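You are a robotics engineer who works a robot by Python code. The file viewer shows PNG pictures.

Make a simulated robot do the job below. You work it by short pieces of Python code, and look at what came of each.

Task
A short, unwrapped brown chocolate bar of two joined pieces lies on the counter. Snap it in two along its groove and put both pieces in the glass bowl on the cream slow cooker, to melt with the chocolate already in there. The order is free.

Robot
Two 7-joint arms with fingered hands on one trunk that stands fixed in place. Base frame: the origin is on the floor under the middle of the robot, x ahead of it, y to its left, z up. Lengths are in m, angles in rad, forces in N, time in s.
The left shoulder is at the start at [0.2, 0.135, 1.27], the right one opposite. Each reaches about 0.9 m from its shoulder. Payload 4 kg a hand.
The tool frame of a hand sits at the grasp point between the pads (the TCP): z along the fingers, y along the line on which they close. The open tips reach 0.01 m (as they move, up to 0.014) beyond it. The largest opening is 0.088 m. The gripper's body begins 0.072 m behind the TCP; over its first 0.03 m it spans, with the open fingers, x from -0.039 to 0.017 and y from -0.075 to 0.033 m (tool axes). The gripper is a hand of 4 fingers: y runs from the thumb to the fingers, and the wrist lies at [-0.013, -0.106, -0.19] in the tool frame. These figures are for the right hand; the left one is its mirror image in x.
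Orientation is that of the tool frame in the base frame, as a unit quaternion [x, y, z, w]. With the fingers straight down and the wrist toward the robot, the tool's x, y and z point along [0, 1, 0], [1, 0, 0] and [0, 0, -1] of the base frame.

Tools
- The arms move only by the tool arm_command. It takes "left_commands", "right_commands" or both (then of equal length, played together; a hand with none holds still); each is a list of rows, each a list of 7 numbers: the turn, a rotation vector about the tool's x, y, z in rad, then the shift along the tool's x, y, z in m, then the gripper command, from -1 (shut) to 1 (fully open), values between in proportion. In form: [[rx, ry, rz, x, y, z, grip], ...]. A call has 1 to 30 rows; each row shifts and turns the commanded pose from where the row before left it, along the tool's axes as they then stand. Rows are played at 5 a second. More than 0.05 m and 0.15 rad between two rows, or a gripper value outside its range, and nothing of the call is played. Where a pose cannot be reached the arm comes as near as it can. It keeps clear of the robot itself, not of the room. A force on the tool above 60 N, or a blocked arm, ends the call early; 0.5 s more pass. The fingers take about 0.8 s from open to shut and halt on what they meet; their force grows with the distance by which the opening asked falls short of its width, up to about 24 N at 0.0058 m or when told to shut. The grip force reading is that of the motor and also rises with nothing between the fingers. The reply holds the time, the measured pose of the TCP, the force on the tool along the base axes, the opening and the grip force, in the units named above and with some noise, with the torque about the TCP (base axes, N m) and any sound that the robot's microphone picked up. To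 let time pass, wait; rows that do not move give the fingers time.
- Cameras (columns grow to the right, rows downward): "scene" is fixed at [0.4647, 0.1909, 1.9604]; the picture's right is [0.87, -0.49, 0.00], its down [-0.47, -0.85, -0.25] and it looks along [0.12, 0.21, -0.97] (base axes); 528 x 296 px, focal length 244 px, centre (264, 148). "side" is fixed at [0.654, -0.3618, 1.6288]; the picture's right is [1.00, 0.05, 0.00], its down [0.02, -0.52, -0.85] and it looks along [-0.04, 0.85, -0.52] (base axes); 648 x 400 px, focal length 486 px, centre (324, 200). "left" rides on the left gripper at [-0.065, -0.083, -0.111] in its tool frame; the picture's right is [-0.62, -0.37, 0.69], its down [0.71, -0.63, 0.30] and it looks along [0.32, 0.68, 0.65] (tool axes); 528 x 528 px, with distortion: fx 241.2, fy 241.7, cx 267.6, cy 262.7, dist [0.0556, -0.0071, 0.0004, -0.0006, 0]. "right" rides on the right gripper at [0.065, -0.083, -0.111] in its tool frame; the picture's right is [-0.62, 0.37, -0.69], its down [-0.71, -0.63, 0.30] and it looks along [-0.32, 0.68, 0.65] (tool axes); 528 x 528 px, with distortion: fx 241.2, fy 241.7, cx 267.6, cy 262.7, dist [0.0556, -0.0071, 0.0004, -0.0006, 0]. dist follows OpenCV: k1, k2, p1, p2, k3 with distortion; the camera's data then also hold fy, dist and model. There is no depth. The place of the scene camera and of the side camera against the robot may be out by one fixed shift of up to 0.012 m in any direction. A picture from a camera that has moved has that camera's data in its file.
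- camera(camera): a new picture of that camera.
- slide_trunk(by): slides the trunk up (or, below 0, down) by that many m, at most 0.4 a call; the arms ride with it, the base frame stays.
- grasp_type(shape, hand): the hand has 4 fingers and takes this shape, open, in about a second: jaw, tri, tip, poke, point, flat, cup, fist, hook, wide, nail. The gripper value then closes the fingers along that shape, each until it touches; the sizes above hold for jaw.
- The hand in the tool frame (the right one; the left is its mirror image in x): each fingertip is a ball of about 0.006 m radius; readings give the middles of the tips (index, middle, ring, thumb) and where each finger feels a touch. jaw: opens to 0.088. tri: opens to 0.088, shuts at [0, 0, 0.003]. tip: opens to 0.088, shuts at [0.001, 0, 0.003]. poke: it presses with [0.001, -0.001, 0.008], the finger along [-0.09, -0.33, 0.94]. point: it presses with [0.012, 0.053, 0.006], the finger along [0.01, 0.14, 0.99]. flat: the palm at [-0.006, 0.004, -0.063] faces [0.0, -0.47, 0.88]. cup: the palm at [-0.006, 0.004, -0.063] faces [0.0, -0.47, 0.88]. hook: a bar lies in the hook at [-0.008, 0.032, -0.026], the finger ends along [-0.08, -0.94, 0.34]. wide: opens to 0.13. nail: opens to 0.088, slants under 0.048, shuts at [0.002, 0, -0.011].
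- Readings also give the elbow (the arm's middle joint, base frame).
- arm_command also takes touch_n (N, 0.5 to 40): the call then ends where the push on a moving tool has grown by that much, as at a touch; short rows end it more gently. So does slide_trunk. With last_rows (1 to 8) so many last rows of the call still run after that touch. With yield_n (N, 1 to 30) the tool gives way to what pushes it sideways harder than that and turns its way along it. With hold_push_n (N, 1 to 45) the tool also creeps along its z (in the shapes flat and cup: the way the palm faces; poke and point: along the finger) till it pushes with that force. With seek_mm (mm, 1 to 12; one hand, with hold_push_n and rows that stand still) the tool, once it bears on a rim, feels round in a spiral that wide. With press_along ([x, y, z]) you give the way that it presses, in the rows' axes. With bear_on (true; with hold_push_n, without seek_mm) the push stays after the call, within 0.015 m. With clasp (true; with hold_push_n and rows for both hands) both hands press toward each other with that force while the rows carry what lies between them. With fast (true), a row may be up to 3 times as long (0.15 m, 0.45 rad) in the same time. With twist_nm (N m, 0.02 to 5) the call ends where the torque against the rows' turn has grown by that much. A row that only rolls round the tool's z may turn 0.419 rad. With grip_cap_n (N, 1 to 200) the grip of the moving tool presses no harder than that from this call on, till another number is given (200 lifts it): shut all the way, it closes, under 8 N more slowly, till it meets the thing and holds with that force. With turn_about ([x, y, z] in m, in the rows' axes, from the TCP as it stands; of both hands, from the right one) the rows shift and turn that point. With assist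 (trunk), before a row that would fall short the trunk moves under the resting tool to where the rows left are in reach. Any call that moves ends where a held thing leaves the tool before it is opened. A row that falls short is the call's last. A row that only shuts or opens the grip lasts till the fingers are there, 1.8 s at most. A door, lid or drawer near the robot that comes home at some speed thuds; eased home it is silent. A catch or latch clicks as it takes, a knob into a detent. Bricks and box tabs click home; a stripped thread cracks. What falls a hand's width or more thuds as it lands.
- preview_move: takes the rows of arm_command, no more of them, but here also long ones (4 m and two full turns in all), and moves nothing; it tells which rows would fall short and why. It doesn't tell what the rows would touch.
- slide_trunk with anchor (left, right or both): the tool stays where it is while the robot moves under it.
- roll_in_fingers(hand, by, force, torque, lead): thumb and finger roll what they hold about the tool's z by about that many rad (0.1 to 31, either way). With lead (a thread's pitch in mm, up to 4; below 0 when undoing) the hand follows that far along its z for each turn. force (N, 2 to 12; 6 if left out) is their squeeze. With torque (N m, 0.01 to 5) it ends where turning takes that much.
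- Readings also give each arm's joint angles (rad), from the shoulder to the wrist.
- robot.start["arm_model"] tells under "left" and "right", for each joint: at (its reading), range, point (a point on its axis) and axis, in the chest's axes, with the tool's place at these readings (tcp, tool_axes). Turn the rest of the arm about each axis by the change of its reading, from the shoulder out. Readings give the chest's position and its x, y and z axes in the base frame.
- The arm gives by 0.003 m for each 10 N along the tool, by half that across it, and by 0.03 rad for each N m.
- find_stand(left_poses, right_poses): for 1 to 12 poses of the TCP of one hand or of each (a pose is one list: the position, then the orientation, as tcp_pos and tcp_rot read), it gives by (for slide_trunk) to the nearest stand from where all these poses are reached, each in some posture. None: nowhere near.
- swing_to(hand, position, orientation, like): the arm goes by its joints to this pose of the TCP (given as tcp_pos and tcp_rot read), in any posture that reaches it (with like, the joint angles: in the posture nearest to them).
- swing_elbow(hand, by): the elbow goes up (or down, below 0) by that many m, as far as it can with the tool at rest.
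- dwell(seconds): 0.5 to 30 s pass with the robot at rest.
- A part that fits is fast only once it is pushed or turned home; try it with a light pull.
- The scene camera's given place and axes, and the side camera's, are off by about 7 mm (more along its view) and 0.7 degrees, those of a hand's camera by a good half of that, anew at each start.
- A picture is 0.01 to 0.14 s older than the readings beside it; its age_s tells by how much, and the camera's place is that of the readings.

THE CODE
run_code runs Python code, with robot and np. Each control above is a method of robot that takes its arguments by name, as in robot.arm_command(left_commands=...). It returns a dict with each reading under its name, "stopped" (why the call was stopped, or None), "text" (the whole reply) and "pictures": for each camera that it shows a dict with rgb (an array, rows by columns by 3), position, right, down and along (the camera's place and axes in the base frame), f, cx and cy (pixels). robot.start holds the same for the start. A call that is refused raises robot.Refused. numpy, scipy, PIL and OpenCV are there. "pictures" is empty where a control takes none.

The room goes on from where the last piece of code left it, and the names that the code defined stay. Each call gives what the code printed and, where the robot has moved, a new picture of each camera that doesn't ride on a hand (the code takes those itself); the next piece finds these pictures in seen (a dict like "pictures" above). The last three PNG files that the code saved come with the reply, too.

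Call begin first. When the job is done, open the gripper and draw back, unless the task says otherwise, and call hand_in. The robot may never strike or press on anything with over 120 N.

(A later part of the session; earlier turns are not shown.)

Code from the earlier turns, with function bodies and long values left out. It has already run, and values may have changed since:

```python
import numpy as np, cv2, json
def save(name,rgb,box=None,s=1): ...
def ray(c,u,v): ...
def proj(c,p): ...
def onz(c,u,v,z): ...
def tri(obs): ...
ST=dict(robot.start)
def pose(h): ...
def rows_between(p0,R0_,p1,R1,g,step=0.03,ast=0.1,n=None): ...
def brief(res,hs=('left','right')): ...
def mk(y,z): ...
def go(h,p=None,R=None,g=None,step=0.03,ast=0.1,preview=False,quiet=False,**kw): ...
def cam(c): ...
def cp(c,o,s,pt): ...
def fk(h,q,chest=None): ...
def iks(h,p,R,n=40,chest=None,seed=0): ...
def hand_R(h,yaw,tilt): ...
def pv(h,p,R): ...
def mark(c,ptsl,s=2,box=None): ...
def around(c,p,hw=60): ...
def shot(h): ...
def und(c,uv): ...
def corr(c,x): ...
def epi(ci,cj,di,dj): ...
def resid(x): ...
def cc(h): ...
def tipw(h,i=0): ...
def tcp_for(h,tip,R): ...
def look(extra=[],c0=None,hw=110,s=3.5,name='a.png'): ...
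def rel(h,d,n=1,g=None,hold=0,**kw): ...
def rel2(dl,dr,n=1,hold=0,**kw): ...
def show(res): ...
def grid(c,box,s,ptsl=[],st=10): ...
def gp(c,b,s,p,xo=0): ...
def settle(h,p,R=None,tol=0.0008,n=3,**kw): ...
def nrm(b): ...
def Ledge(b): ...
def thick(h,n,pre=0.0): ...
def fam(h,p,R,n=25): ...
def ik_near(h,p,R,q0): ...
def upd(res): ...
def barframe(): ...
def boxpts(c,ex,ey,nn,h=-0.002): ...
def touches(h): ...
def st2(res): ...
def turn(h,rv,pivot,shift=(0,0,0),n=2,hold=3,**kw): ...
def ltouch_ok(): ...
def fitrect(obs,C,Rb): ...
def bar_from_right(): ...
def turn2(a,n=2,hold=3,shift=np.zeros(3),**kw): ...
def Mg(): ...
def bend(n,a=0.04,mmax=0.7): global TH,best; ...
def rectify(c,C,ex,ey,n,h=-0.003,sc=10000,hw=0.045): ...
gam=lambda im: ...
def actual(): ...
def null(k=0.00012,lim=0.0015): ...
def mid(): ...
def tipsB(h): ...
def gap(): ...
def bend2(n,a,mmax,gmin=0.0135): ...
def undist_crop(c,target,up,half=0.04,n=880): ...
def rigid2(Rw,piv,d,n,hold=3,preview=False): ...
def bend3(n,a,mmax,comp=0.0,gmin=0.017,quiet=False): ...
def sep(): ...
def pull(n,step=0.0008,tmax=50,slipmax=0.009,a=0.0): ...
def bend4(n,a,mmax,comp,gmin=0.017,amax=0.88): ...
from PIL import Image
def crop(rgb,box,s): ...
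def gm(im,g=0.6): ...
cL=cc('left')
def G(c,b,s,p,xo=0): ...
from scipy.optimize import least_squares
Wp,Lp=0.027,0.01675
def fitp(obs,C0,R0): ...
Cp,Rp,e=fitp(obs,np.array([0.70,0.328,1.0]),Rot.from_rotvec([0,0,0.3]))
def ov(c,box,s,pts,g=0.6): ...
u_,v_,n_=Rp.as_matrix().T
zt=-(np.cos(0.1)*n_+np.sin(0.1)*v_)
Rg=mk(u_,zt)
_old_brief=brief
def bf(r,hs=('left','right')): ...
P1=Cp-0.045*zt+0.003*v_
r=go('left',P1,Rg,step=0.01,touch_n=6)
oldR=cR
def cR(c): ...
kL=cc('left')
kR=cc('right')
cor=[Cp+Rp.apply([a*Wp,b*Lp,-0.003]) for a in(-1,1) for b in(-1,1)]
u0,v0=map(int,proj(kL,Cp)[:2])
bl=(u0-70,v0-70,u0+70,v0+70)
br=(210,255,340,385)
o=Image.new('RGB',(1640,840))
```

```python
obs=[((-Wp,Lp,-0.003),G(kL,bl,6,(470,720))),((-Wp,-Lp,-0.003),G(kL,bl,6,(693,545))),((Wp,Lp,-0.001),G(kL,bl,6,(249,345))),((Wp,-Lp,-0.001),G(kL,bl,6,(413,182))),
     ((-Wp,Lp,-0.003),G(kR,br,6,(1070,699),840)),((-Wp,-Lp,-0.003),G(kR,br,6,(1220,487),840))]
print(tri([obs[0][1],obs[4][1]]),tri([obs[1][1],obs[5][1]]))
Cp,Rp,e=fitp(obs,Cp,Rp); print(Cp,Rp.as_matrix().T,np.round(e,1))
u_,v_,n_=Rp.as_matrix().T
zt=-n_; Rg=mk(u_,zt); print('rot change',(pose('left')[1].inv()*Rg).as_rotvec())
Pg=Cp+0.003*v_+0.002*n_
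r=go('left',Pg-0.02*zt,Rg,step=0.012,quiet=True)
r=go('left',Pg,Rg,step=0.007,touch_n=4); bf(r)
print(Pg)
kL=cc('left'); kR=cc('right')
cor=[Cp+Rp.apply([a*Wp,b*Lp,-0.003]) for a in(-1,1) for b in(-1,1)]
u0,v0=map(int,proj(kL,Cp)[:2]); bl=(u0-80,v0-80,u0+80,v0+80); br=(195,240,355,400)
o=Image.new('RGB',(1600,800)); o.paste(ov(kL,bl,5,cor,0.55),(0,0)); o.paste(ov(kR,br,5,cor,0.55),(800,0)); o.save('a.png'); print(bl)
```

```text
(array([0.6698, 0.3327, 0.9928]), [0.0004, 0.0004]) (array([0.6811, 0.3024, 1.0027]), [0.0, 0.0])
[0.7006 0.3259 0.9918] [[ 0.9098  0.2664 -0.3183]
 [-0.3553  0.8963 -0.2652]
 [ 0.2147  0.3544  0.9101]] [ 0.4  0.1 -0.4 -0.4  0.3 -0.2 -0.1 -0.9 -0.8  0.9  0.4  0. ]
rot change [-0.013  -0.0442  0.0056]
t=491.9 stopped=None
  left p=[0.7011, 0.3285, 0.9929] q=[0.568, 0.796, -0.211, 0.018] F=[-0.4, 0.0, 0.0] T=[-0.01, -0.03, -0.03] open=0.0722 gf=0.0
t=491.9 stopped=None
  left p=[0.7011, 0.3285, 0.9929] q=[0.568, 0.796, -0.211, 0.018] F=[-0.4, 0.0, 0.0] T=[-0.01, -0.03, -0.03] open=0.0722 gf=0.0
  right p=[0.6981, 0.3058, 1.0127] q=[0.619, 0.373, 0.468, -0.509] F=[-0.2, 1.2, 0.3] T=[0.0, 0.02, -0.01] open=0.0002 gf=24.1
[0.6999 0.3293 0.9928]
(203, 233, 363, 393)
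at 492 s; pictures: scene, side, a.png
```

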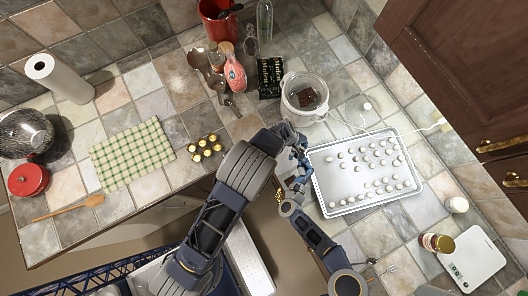

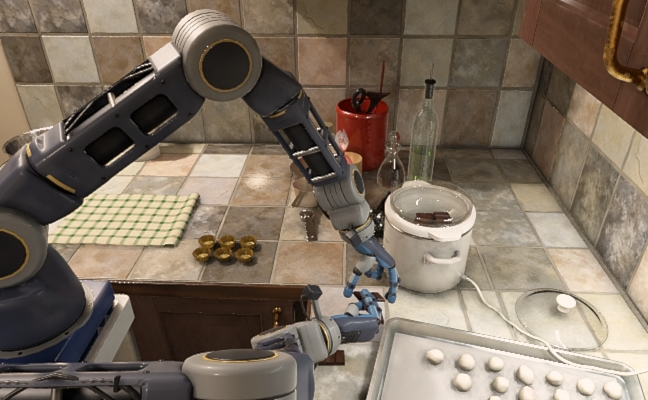

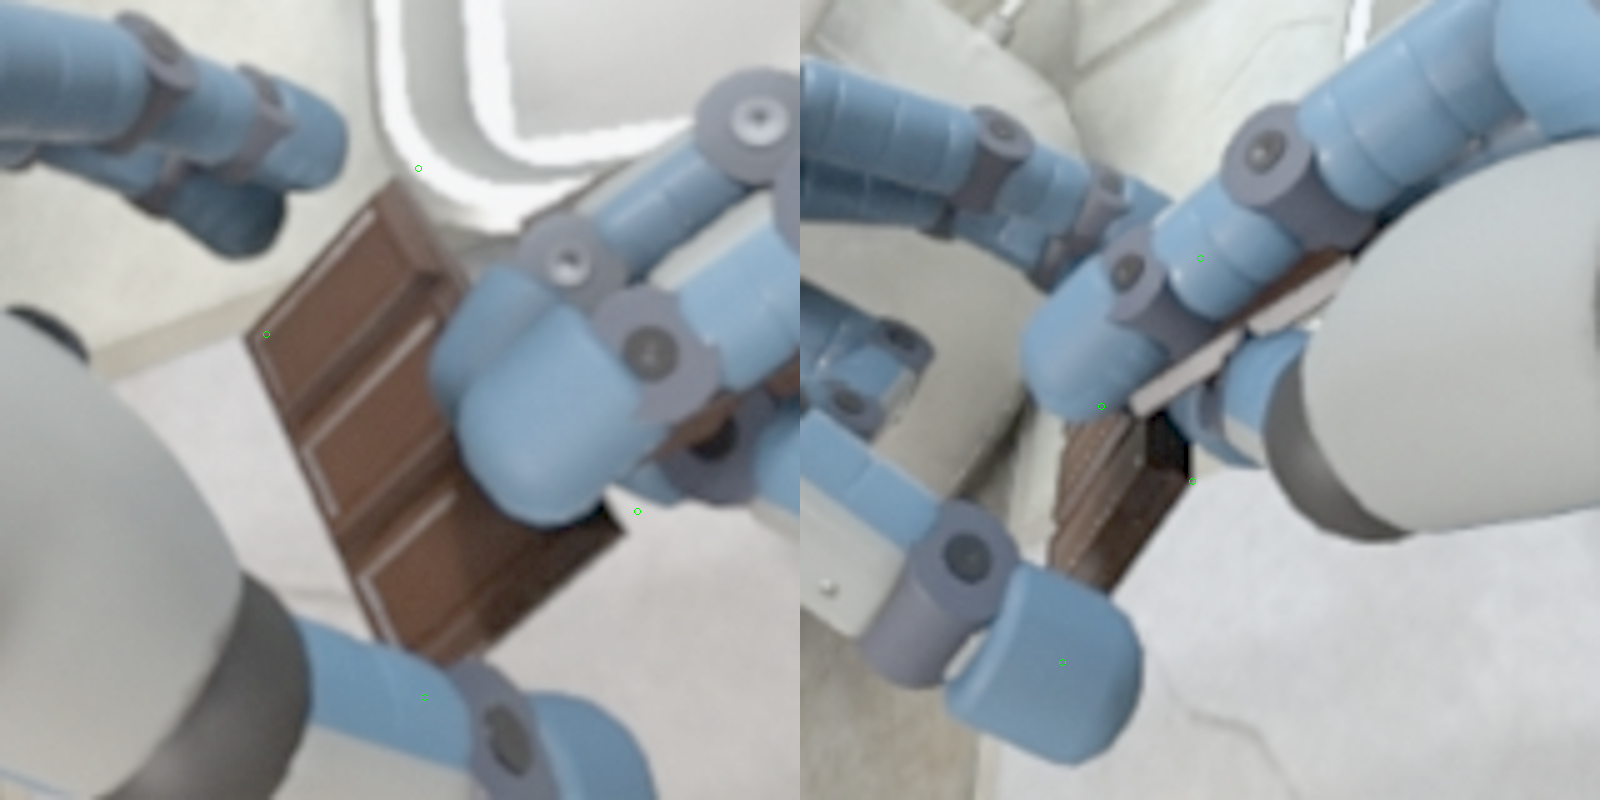

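```python
r=rel('left',np.zeros(3),n=1,g=-1,hold=4,grip_cap_n=6); bf(r)
print(ST['left_fingertips'],ST.get('left_touch')); print(ST['right_fingertips'],ST.get('right_touch'))
kL=cc('left'); kR=cc('right')
o=Image.new('RGB',(1600,800)); o.paste(ov(kL,bl,5,cor,0.55),(0,0)); o.paste(ov(kR,br,5,cor,0.55),(800,0)); o.save('a.png')
```

```text
t=494.0 stopped=None
  left p=[0.702, 0.3282, 0.9927] q=[0.568, 0.796, -0.211, 0.018] F=[-0.4, 0.4, 0.0] T=[-0.01, 0.0, -0.03] open=0.0504 gf=5.7
  right p=[0.6981, 0.3057, 1.0127] q=[0.619, 0.373, 0.468, -0.509] F=[0.9, -1.0, -0.1] T=[0.05, -0.02, 0.02] open=0.0002 gf=23.9
[[-0.0072, 0.0301, 0.0025], [0.0069, 0.0322, 0.0032], [0.0209, -0.0057, -0.0526], [-0.0002, -0.0325, 0.0031]] [[-0.0074, 0.026, 0.0038], [0.008, 0.0275, 0.003], None, [-0.0004, -0.0281, 0.0016]]
[[0.004, -0.0093, -0.0019], [-0.0067, 0.0002, 0.0038], [-0.0215, -0.0028, -0.056], [-0.0156, 0.0059, -0.0044]] [[0.0007, -0.0036, -0.0141], [-0.0081, 0.0039, 0.0009], None, [-0.0145, 0.0051, -0.0034]]
at 494 s; pictures: scene, side, a.png
```

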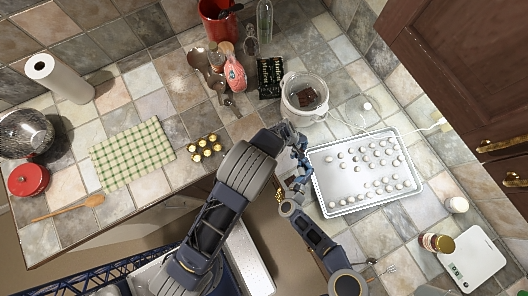

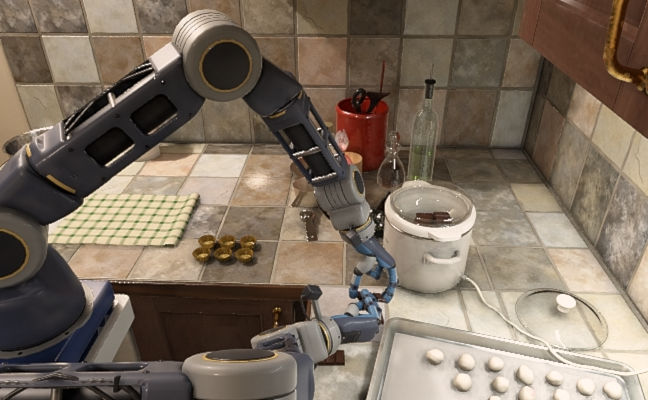

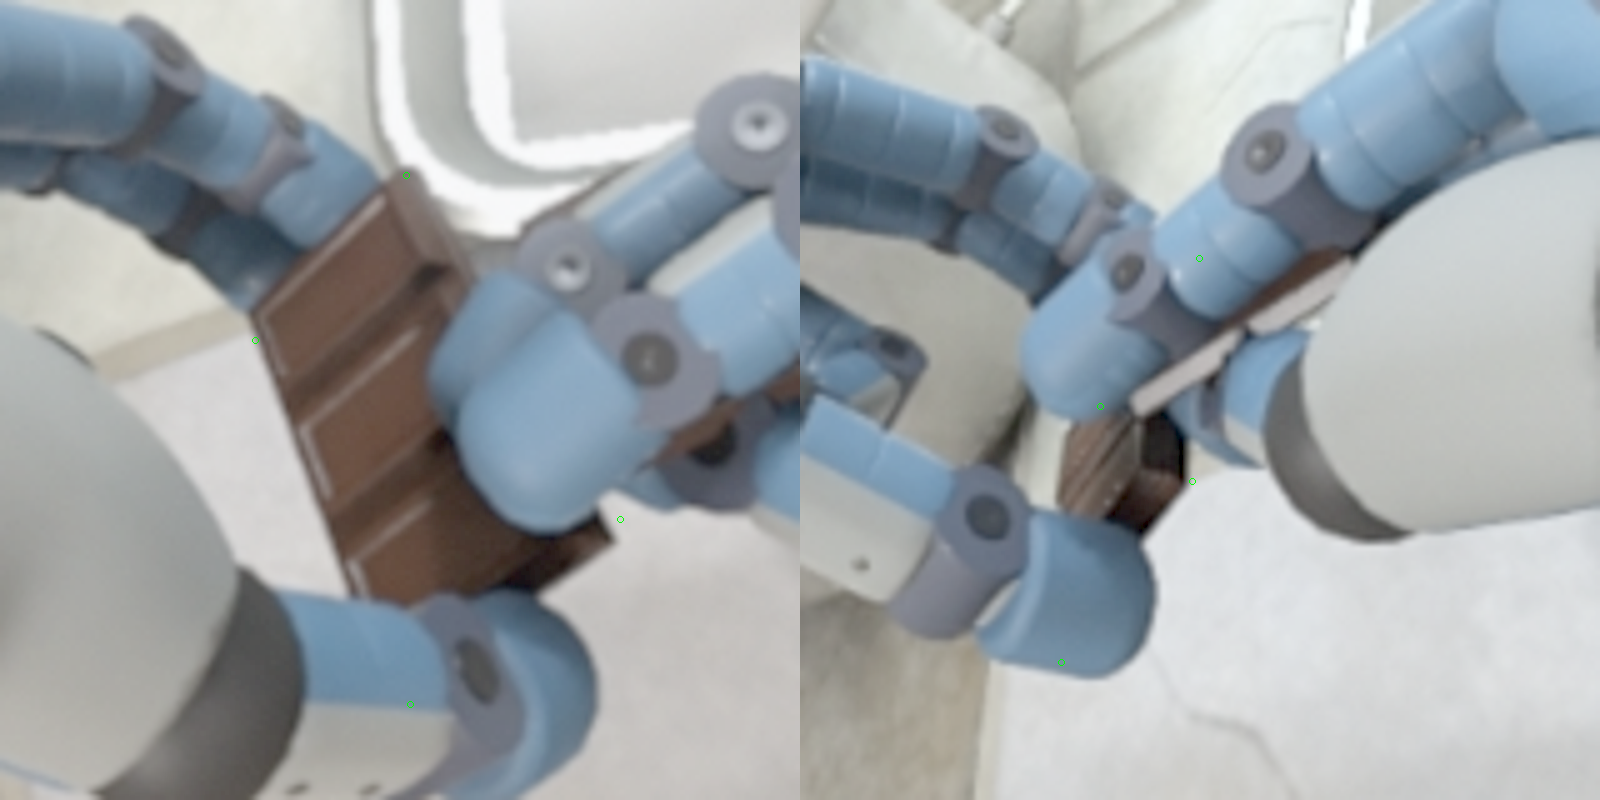

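```python
r=rel('left',np.zeros(3),n=1,g=-1,hold=2,grip_cap_n=14); bf(r,('left',))
d=np.array([-0.03,0.025,-0.022])
r=rel2(d,d,6,2); bf(r)
print(ST['left_fingertips'],ST.get('left_touch')); print(ST['right_fingertips'],ST.get('right_touch'))
kL=cc('left'); kR=cc('right')
bl=(230,210,450,430); br=(195,220,395,420)
o=Image.new('RGB',(1680,880)); o.paste(ov(kL,bl,4,[],0.55),(0,0)); o.paste(ov(kR,br,4,[],0.55),(880,0)); o.save('a.png')
```

```text
t=494.8 stopped=None
  left p=[0.7019, 0.3282, 0.9926] q=[0.568, 0.796, -0.211, 0.018] F=[-0.2, 0.0, 0.4] T=[-0.01, 0.01, -0.03] open=0.0484 gf=14.2
t=497.3 stopped=None
  left p=[0.6706, 0.3527, 0.9706] q=[0.568, 0.796, -0.211, 0.018] F=[-0.3, 0.7, -0.1] T=[0.0, 0.0, -0.01] open=0.0469 gf=14.1
  right p=[0.6669, 0.3309, 0.9903] q=[0.619, 0.373, 0.468, -0.509] F=[0.0, 0.4, 0.7] T=[0.02, -0.04, 0.04] open=0.0002 gf=23.6
[[-0.0072, 0.0301, 0.0025], [0.0082, 0.0303, 0.0037], [0.0209, -0.0042, -0.0553], [0.0021, -0.0304, 0.0019]] [[-0.0076, 0.026, 0.0036], [0.0081, 0.0269, 0.0029], None, [-0.0005, -0.0265, 0.0023]]
[[0.004, -0.0093, -0.0019], [-0.0067, 0.0002, 0.0038], [-0.0215, -0.0028, -0.056], [-0.0156, 0.0059, -0.0044]] [[0.0016, -0.0041, -0.0147], [-0.0073, 0.004, -0.0007], None, [-0.0148, 0.006, -0.0042]]
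at 497 s; pictures: scene, side, a.png
```

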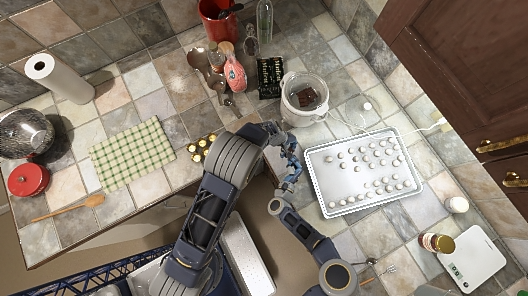

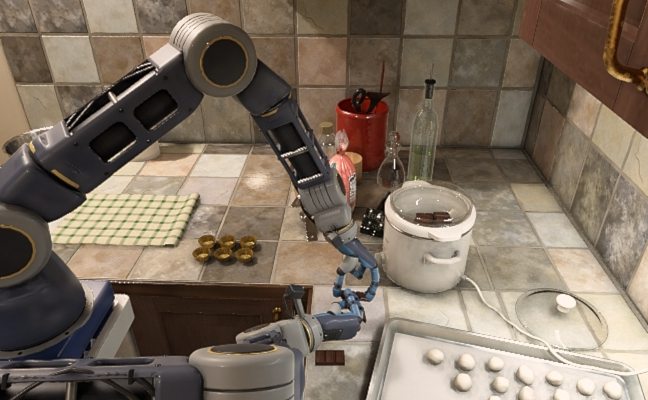

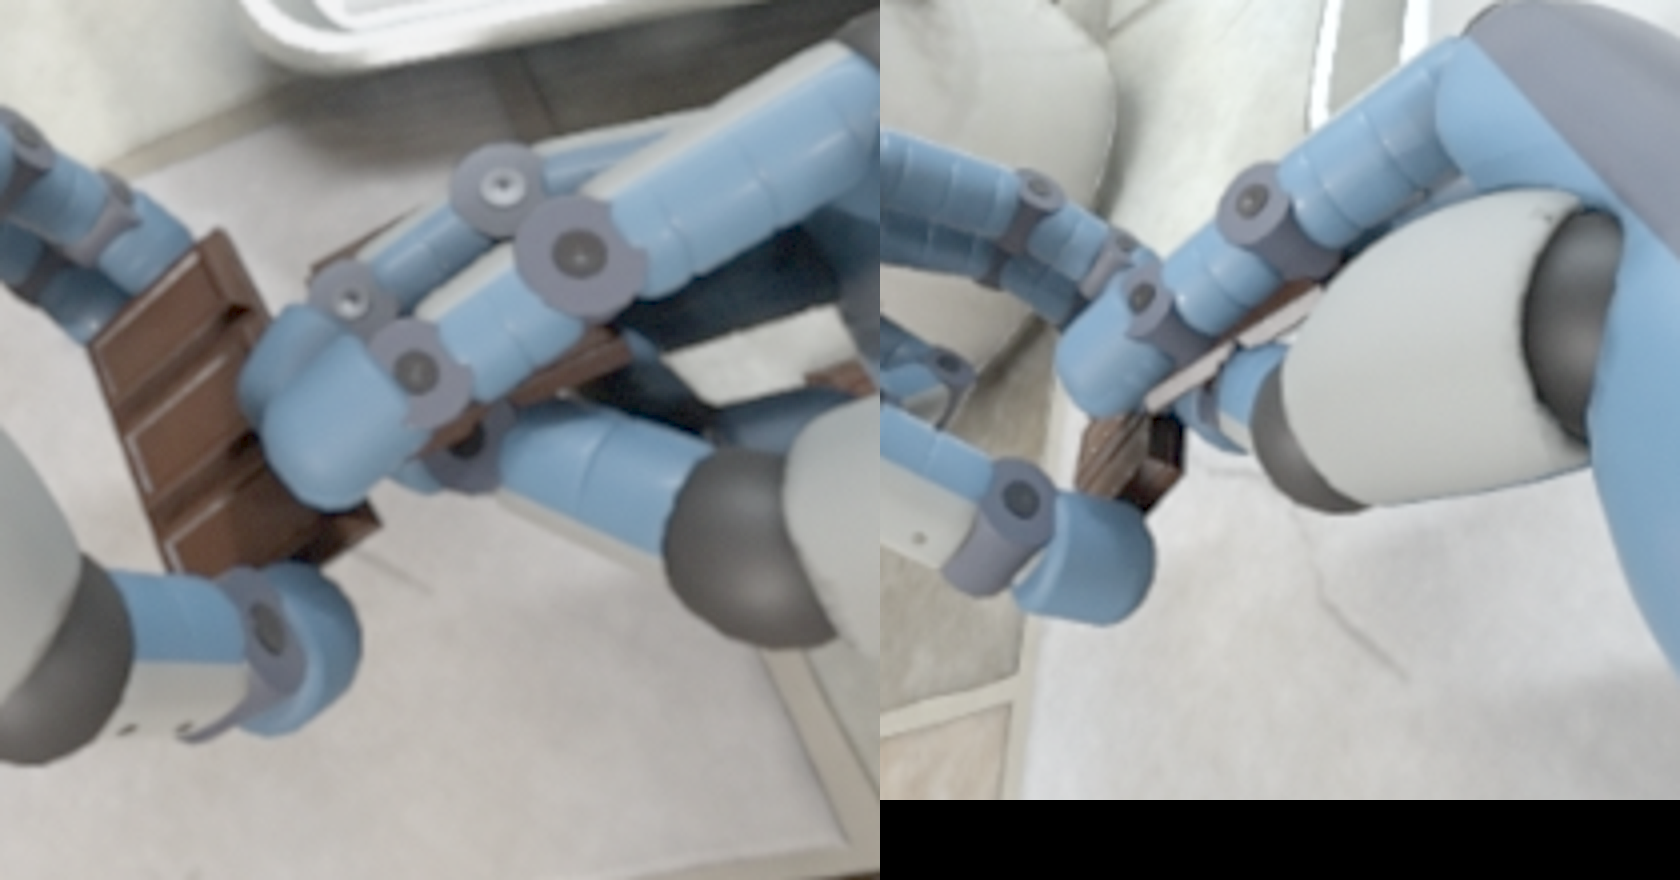

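```python
dv=np.array([-0.35,0.93,-0.08]); dv/=np.linalg.norm(dv)
for i in range(3):
    r=rel('left',0.004*dv,n=3,hold=1,touch_n=8); bf(r)
    print(ST['right_fingertips'],ST.get('right_touch')); print(ST.get('left_touch'))
    if r['stopped']: break
kL=cc('left'); kR=cc('right')
o=Image.new('RGB',(1680,880)); o.paste(ov(kL,bl,4,[],0.55),(0,0)); o.paste(ov(kR,br,4,[],0.55),(880,0)); o.save('a.png')
```

```text
t=498.3 stopped=None
  left p=[0.669, 0.3563, 0.972] q=[0.568, 0.796, -0.211, 0.018] F=[0.5, 0.7, -0.5] T=[0.03, 0.01, 0.01] open=0.0463 gf=13.8
  right p=[0.6667, 0.3312, 0.9902] q=[0.619, 0.373, 0.468, -0.509] F=[0.0, 0.2, 0.5] T=[0.02, 0.01, 0.02] open=0.0002 gf=23.8
[[0.004, -0.0093, -0.0019], [-0.0067, 0.0002, 0.0038], [-0.0215, -0.0028, -0.056], [-0.0156, 0.0059, -0.0044]] [[0.0008, -0.0038, -0.0145], [-0.008, 0.0043, 0.0019], None, [-0.0149, 0.0065, -0.0056]]
[[-0.0075, 0.0257, 0.0027], [0.0077, 0.0262, 0.0033], None, [0.0001, -0.0271, 0.0014]]
t=499.3 stopped=None
  left p=[0.6672, 0.3609, 0.9714] q=[0.568, 0.796, -0.211, 0.018] F=[-0.7, 0.2, 0.0] T=[0.01, -0.02, 0.0] open=0.0463 gf=13.6
  right p=[0.6668, 0.331, 0.9899] q=[0.619, 0.373, 0.468, -0.509] F=[-0.4, -0.4, 0.7] T=[-0.01, 0.0, -0.02] open=0.0002 gf=23.6
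[[0.004, -0.0093, -0.0019], [-0.0067, 0.0002, 0.0038], [-0.0215, -0.0028, -0.056], [-0.0156, 0.0059, -0.0044]] [[0.0014, -0.0042, -0.0139], [-0.0082, 0.0041, -0.0003], None, [-0.0148, 0.0065, -0.0053]]
[[-0.0069, 0.0256, 0.0036], [0.0074, 0.0277, 0.0028], None, [0.001, -0.0271, 0.002]]
t=500.3 stopped=None
  left p=[0.6666, 0.3654, 0.9713] q=[0.568, 0.796, -0.211, 0.018] F=[0.5, 0.5, -0.4] T=[0.01, -0.02, 0.0] open=0.0463 gf=14.0
  right p=[0.6668, 0.3311, 0.99] q=[0.619, 0.373, 0.468, -0.509] F=[0.2, 0.1, 0.3] T=[0.03, 0.01, 0.03] open=0.0002 gf=24.4
[[0.004, -0.0093, -0.0019], [-0.0067, 0.0002, 0.0038], [-0.0215, -0.0028, -0.056], [-0.0156, 0.0059, -0.0044]] [[0.0011, -0.0047, -0.0139], [-0.0086, 0.0036, 0.0004], None, [-0.0152, 0.0053, -0.0052]]
[[-0.0069, 0.026, 0.0035], [0.0076, 0.0266, 0.003], None, [0.0, -0.0271, 0.002]]
at 500 s; pictures: scene, side, a.png
```

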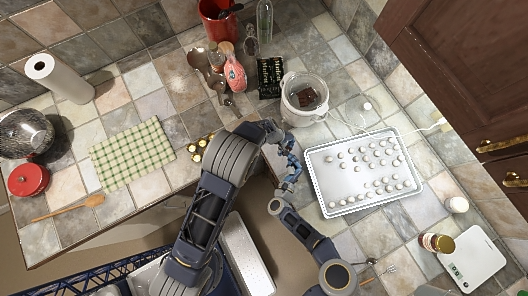

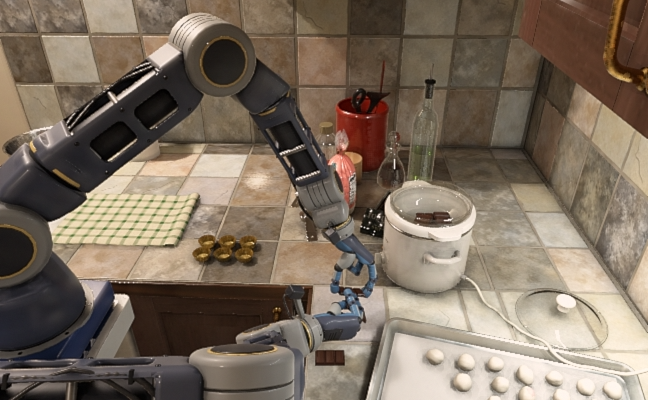

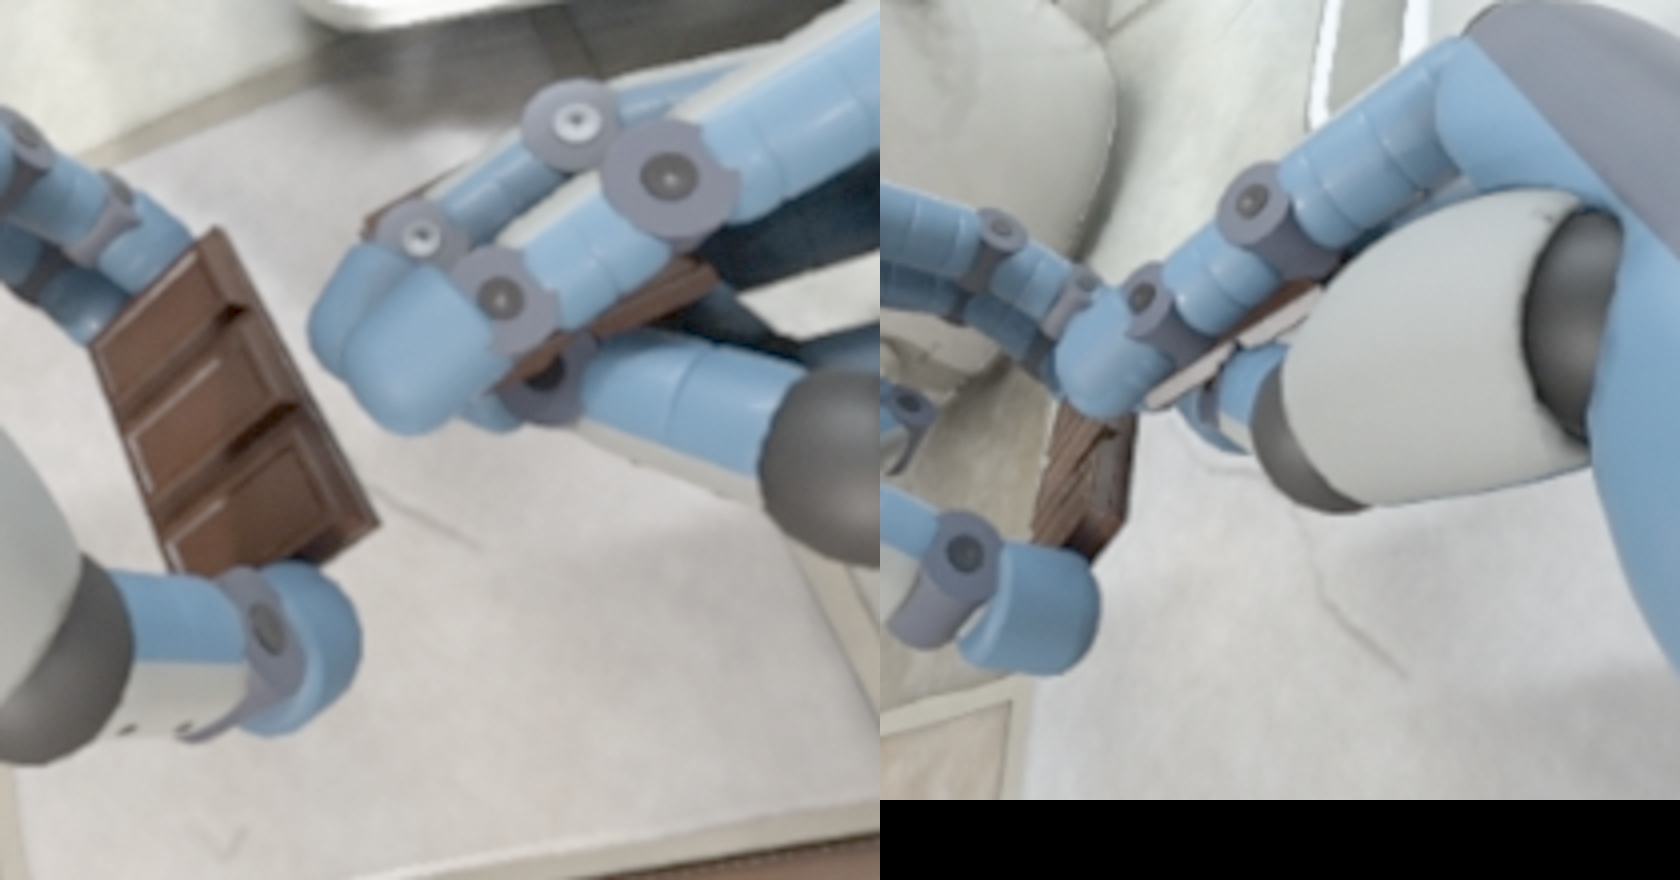

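```python
r=rel('left',np.array([-0.003,0.012,0.004]),n=2,grip_cap_n=9)
r=rel('left',np.array([0.0,0.005,0.10]),n=6); bf(r,('left',))
RB=hand_R('left',-0.5,0.1)
print(pv('left',np.array([0.72,0.42,1.18]),RB))
r=go('left',np.array([0.72,0.42,1.18]),RB,step=0.025,ast=0.08)
r=rel('left',np.zeros(3),n=1,hold=1)
k1=cc('left'); print(ST.get('left_touch'),ST['left_joint angles'])
Image.fromarray(k1['rgb']).resize((1056,1056),Image.BICUBIC).save('a.png')
```

```text
t=502.8 stopped=None
  left p=[0.6621, 0.3806, 1.0757] q=[0.567, 0.796, -0.211, 0.017] F=[0.0, -0.3, -0.3] T=[0.01, 0.01, -0.01] open=0.049 gf=9.4
left 5 every row is in reach
left fingertips at the last pose, as now bent (base frame): [[0.75, 0.429, 1.179], [0.744, 0.443, 1.179], [0.702, 0.435, 1.234], [0.693, 0.406, 1.173]]
None
t=504.7 stopped=None
  left p=[0.72, 0.4214, 1.1811] q=[0.509, 0.859, 0.041, 0.024] F=[-0.3, 0.5, 0.6] T=[-0.01, 0.02, 0.0] open=0.049 gf=8.8
[[-0.0069, 0.0263, 0.0027], [0.008, 0.0272, 0.0032], None, [0.0002, -0.0278, 0.002]] [0.445, 0.536, -0.113, 1.819, 1.007, 0.084, -0.997]
at 505 s; pictures: scene, side, a.png
```

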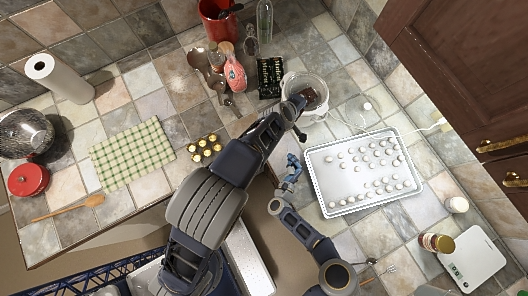

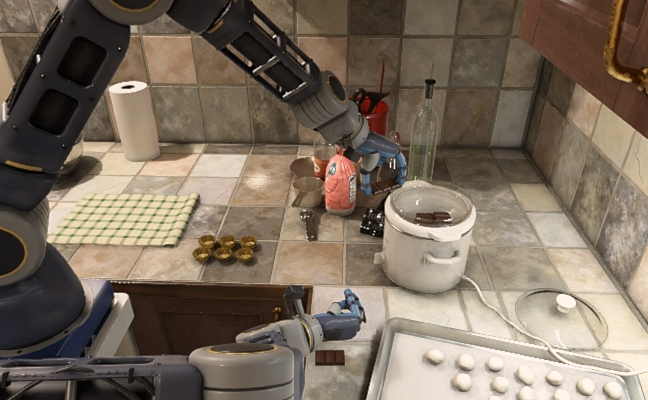

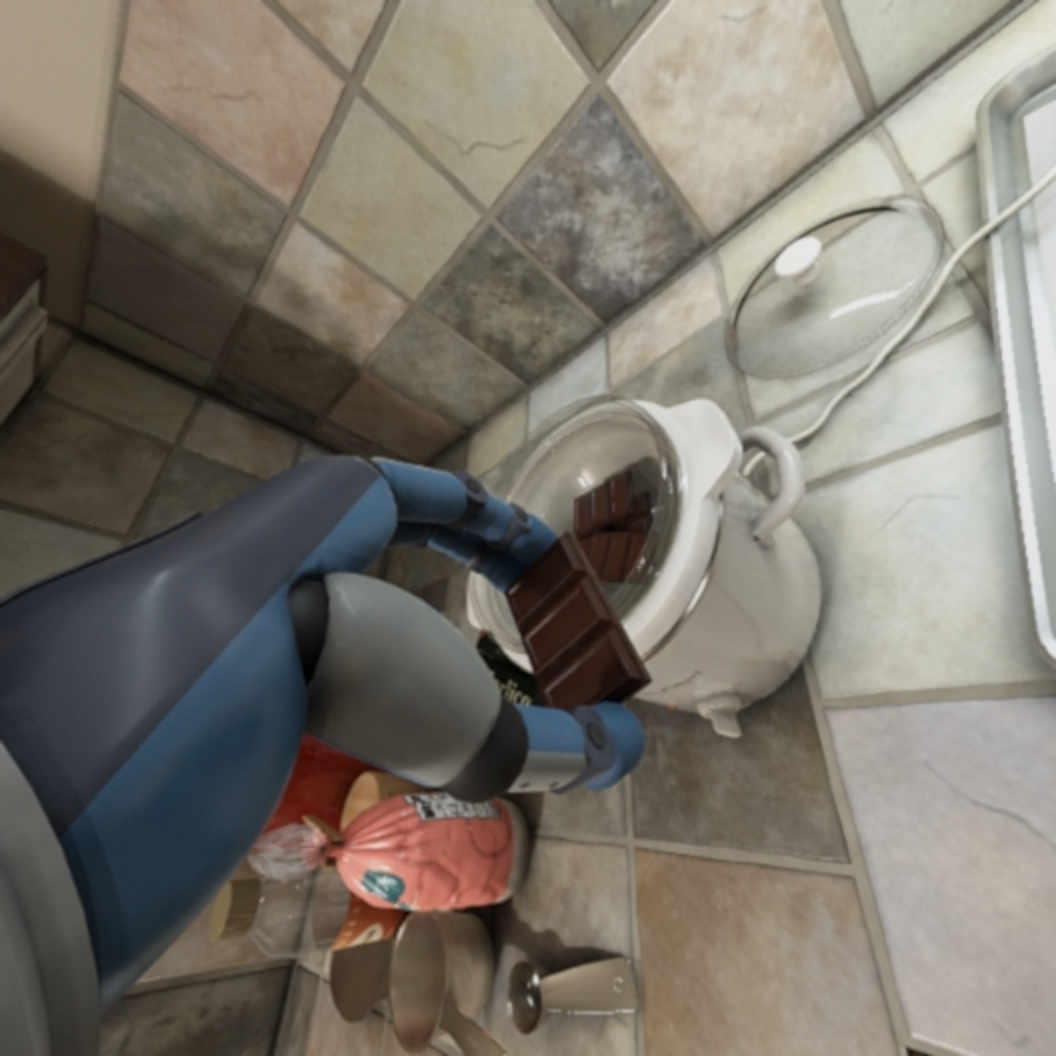

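```python
P2=np.array([0.80,0.54,1.18]); P3=np.array([0.84,0.49,1.17])
pv('left',P2,RB); pv('left',P3,RB)
r=go('left',P2,RB,step=0.025,ast=0.08,touch_n=8); r=rel('left',np.zeros(3),n=1,hold=1)
k2=cc('left')
r=go('left',P3,RB,step=0.02,ast=0.08,touch_n=8); r=rel('left',np.zeros(3),n=1,hold=1)
k3=cc('left'); print(ST.get('left_touch'),ST['left_joint angles'])
B0=np.array([0.836,0.493,1.08])
BX=[]
o=Image.new('RGB',(1800,900))
for i,k in enumerate([k2,k3]):
    u0,v0=map(int,proj(k,B0)[:2]); bx=(u0-112,v0-112,u0+113,v0+113); BX.append(bx)
    o.paste(ov(k,bx,4,[],0.75),(900*i,0))
o.save('a.png'); print(BX)
u0,v0=map(int,proj(k1,B0)[:2]); b1=(u0-100,v0-100,u0+100,v0+100); ov(k1,b1,5,[],0.75).save('b.png'); print(b1)
```

```text
left 4 every row is in reach
left fingertips at the last pose, as now bent (base frame): [[0.83, 0.548, 1.179], [0.824, 0.562, 1.179], [0.782, 0.554, 1.233], [0.773, 0.525, 1.173]]
left 4 every row is in reach
left fingertips at the last pose, as now bent (base frame): [[0.87, 0.498, 1.169], [0.864, 0.512, 1.169], [0.822, 0.504, 1.223], [0.813, 0.475, 1.163]]
t=511.4 stopped=None
  left p=[0.801, 0.5434, 1.1786] q=[0.509, 0.859, 0.045, 0.028] F=[-0.6, 0.4, 0.7] T=[0.01, 0.01, 0.01] open=0.0483 gf=9.1
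t=515.1 stopped=None
  left p=[0.8406, 0.4875, 1.1704] q=[0.509, 0.859, 0.041, 0.025] F=[-0.2, 0.3, 0.5] T=[0.01, -0.01, -0.02] open=0.0483 gf=8.7
[[-0.0076, 0.0261, 0.0026], [0.0084, 0.0272, 0.0026], None, [-0.0002, -0.029, 0.002]] [0.279, 0.941, -0.492, 1.154, 0.855, 0.459, -0.585]
[(301, 180, 526, 405), (235, 235, 460, 460)]
(193, 155, 393, 355)
at 516 s; pictures: scene, side, a.png, b.png
```

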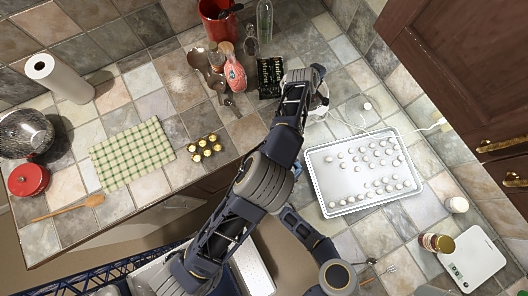

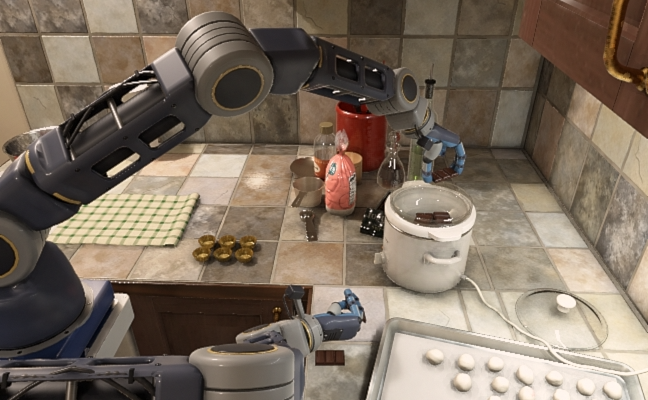

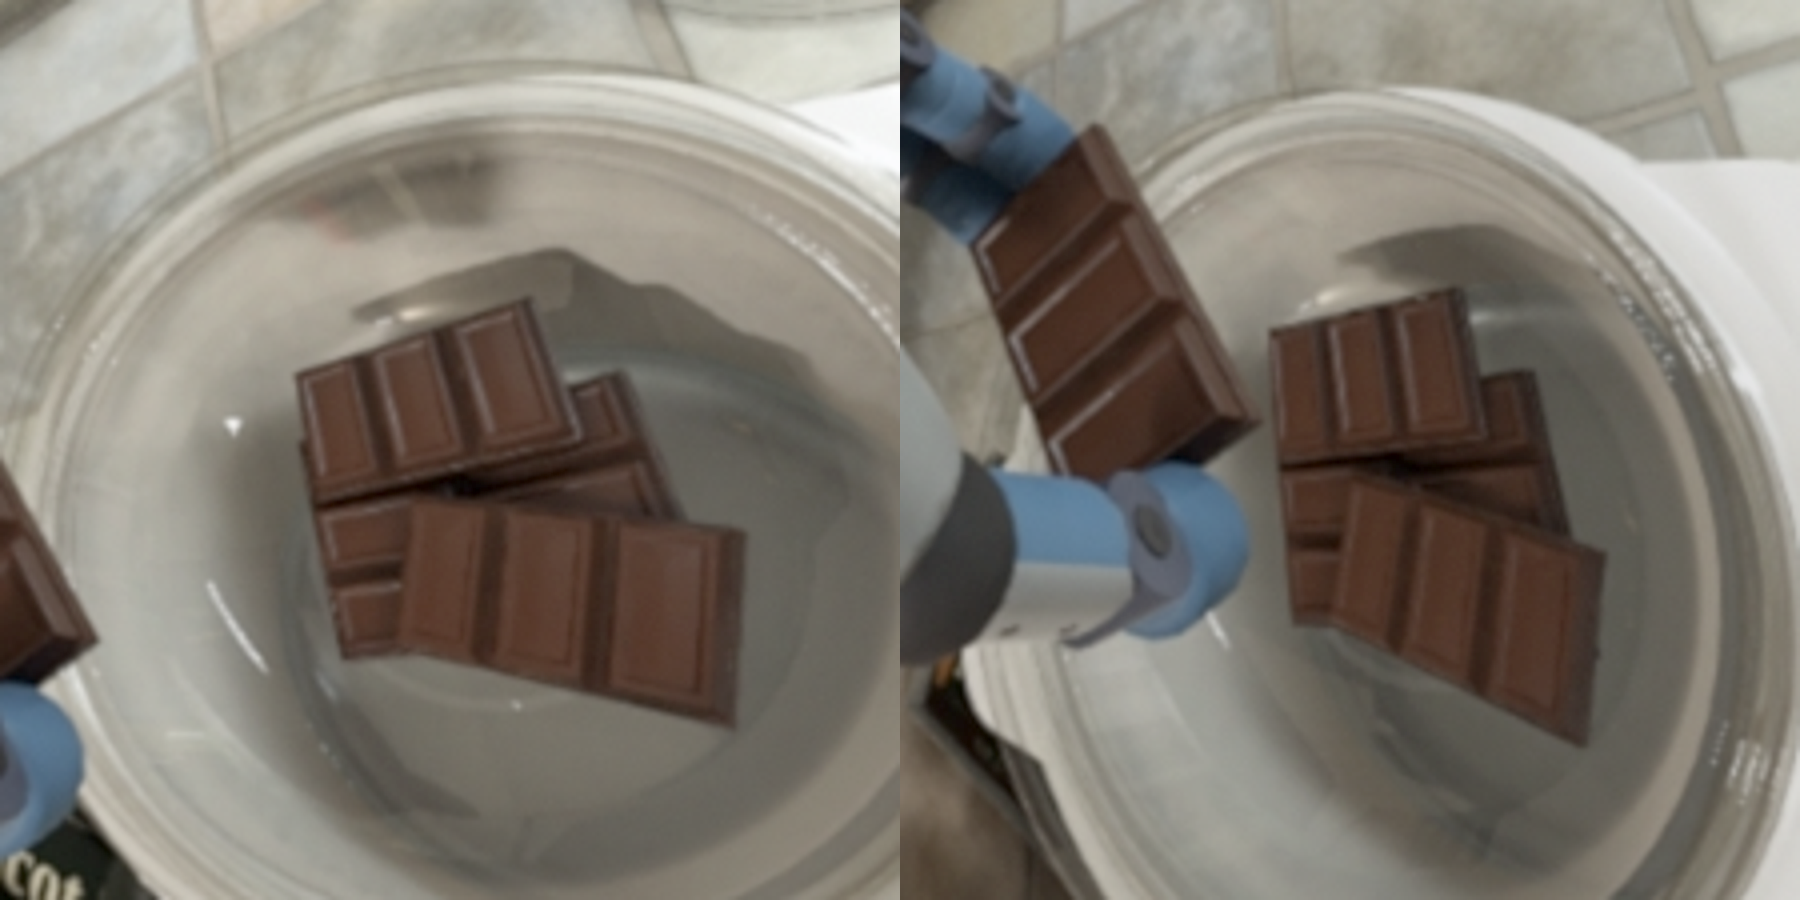

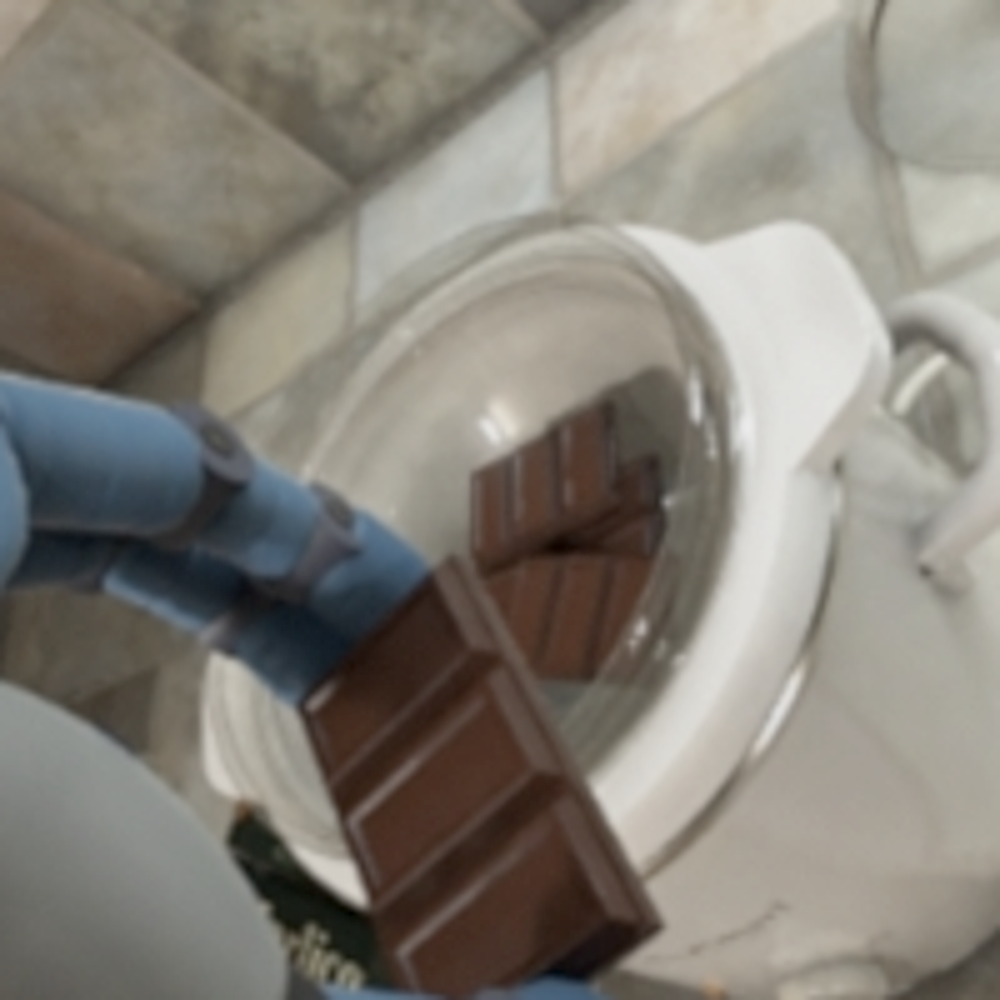

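```python
pr=[((297,375),(1270,332),(472,473)),((528,298),(1463,288),(610,402)),((622,371),(1534,370),(657,457)),((342,658),(1294,624),None),((735,727),(1586,745),None),((746,532),(1605,553),None),((410,497),(1345,478),None),((397,648),(1330,622),None),((582,440),(1487,438),None)]
CH=[]
for a2,a3,a1 in pr:
    ob=[G(k2,BX[0],4,a2),G(k3,BX[1],4,a3,900)]+([G(k1,b1,5,a1)] if a1 else [])
    t=tri(ob); CH.append(t[0]); print(t)
rim=[G(k2,BX[0],4,p) for p in [(520,60),(300,115),(120,240),(25,400),(700,78)]]+[G(k3,BX[1],4,p,900) for p in [(1340,90),(1200,135),(1560,170),(1700,330),(1790,600),(1775,820),(1000,760),(1060,870)]]+[G(k1,b1,5,p) for p in [(570,212),(450,255),(345,360),(700,300),(748,450),(700,640),(215,640),(240,790)]]
def f(x): return [np.linalg.norm(onz(c,u,v,x[2])[:2]-x[:2])-x[3] for c,u,v in rim]
s=least_squares(f,[0.836,0.493,1.10,0.09],loss='soft_l1',f_scale=0.002); print(s.x,np.round(s.fun,4))
BW=s.x
```

```text
(array([0.8743, 0.5286, 1.0529]), [0.0007, 0.0006, 0.0001])
(array([0.8757, 0.4775, 1.0521]), [0.0014, 0.0015, 0.0004])
(array([0.8567, 0.468 , 1.0462]), [0.0014, 0.0012, 0.0007])
(array([0.8072, 0.5333, 1.047 ]), [0.0009, 0.0009])
(array([0.7893, 0.4705, 1.054 ]), [0.0008, 0.0008])
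(array([0.8196, 0.4591, 1.0556]), [0.0009, 0.0009])
(array([0.8353, 0.5075, 1.0603]), [0.0007, 0.0007])
(array([0.8071, 0.5195, 1.0531]), [0.0005, 0.0005])
(array([0.8418, 0.4767, 1.0547]), [0.0008, 0.0008])
[0.829  0.5084 1.0918 0.0883] [ 0.0027  0.0018  0.0013 -0.0011  0.0019 -0.0007 -0.0026 -0.0028 -0.0031
 -0.0021 -0.0013  0.0035 -0.0001  0.0022  0.0006 -0.005  -0.0009  0.003
  0.0033  0.0006 -0.0018]
at 516 s; pictures: none, as the robot has not moved
```

```python
T1=np.array([0.828,0.514,1.067])
pv('left',T1,RB)
r=go('left',T1+[0,0,0.045],RB,step=0.015,touch_n=6)
r=go('left',T1,RB,step=0.005,touch_n=2); bf(r,('left',))
k=cc('left'); print(ST.get('left_touch'))
Image.fromarray(k['rgb']).resize((1056,1056),Image.BICUBIC).save('a.png')
cs=cam('side'); gm(crop(cs['rgb'],(375,150,495,270),7),0.8).save('b.png')
```

```text
left 3 every row is in reach
left fingertips at the last pose, as now bent (base frame): [[0.857, 0.521, 1.067], [0.851, 0.535, 1.067], [0.809, 0.527, 1.121], [0.8, 0.498, 1.061]]
t=518.7 stopped=None
  left p=[0.8272, 0.5134, 1.1116] q=[0.509, 0.859, 0.041, 0.025] F=[0.6, 0.5, -0.2] T=[-0.01, -0.01, 0.02] open=0.0483 gf=9.0
t=520.8 stopped=None
  left p=[0.8289, 0.5134, 1.0682] q=[0.509, 0.859, 0.045, 0.025] F=[-1.3, 0.6, 1.0] T=[-0.03, 0.05, -0.02] open=0.0483 gf=8.7
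t=520.8 stopped=None
  left p=[0.8289, 0.5134, 1.0682] q=[0.509, 0.859, 0.045, 0.025] F=[-1.3, 0.6, 1.0] T=[-0.03, 0.05, -0.02] open=0.0483 gf=8.7
[[-0.0067, 0.0263, 0.0033], [0.0075, 0.0275, 0.0029], None, [0.0, -0.029, 0.0034]]
at 521 s; pictures: scene, side, a.png, b.png
```

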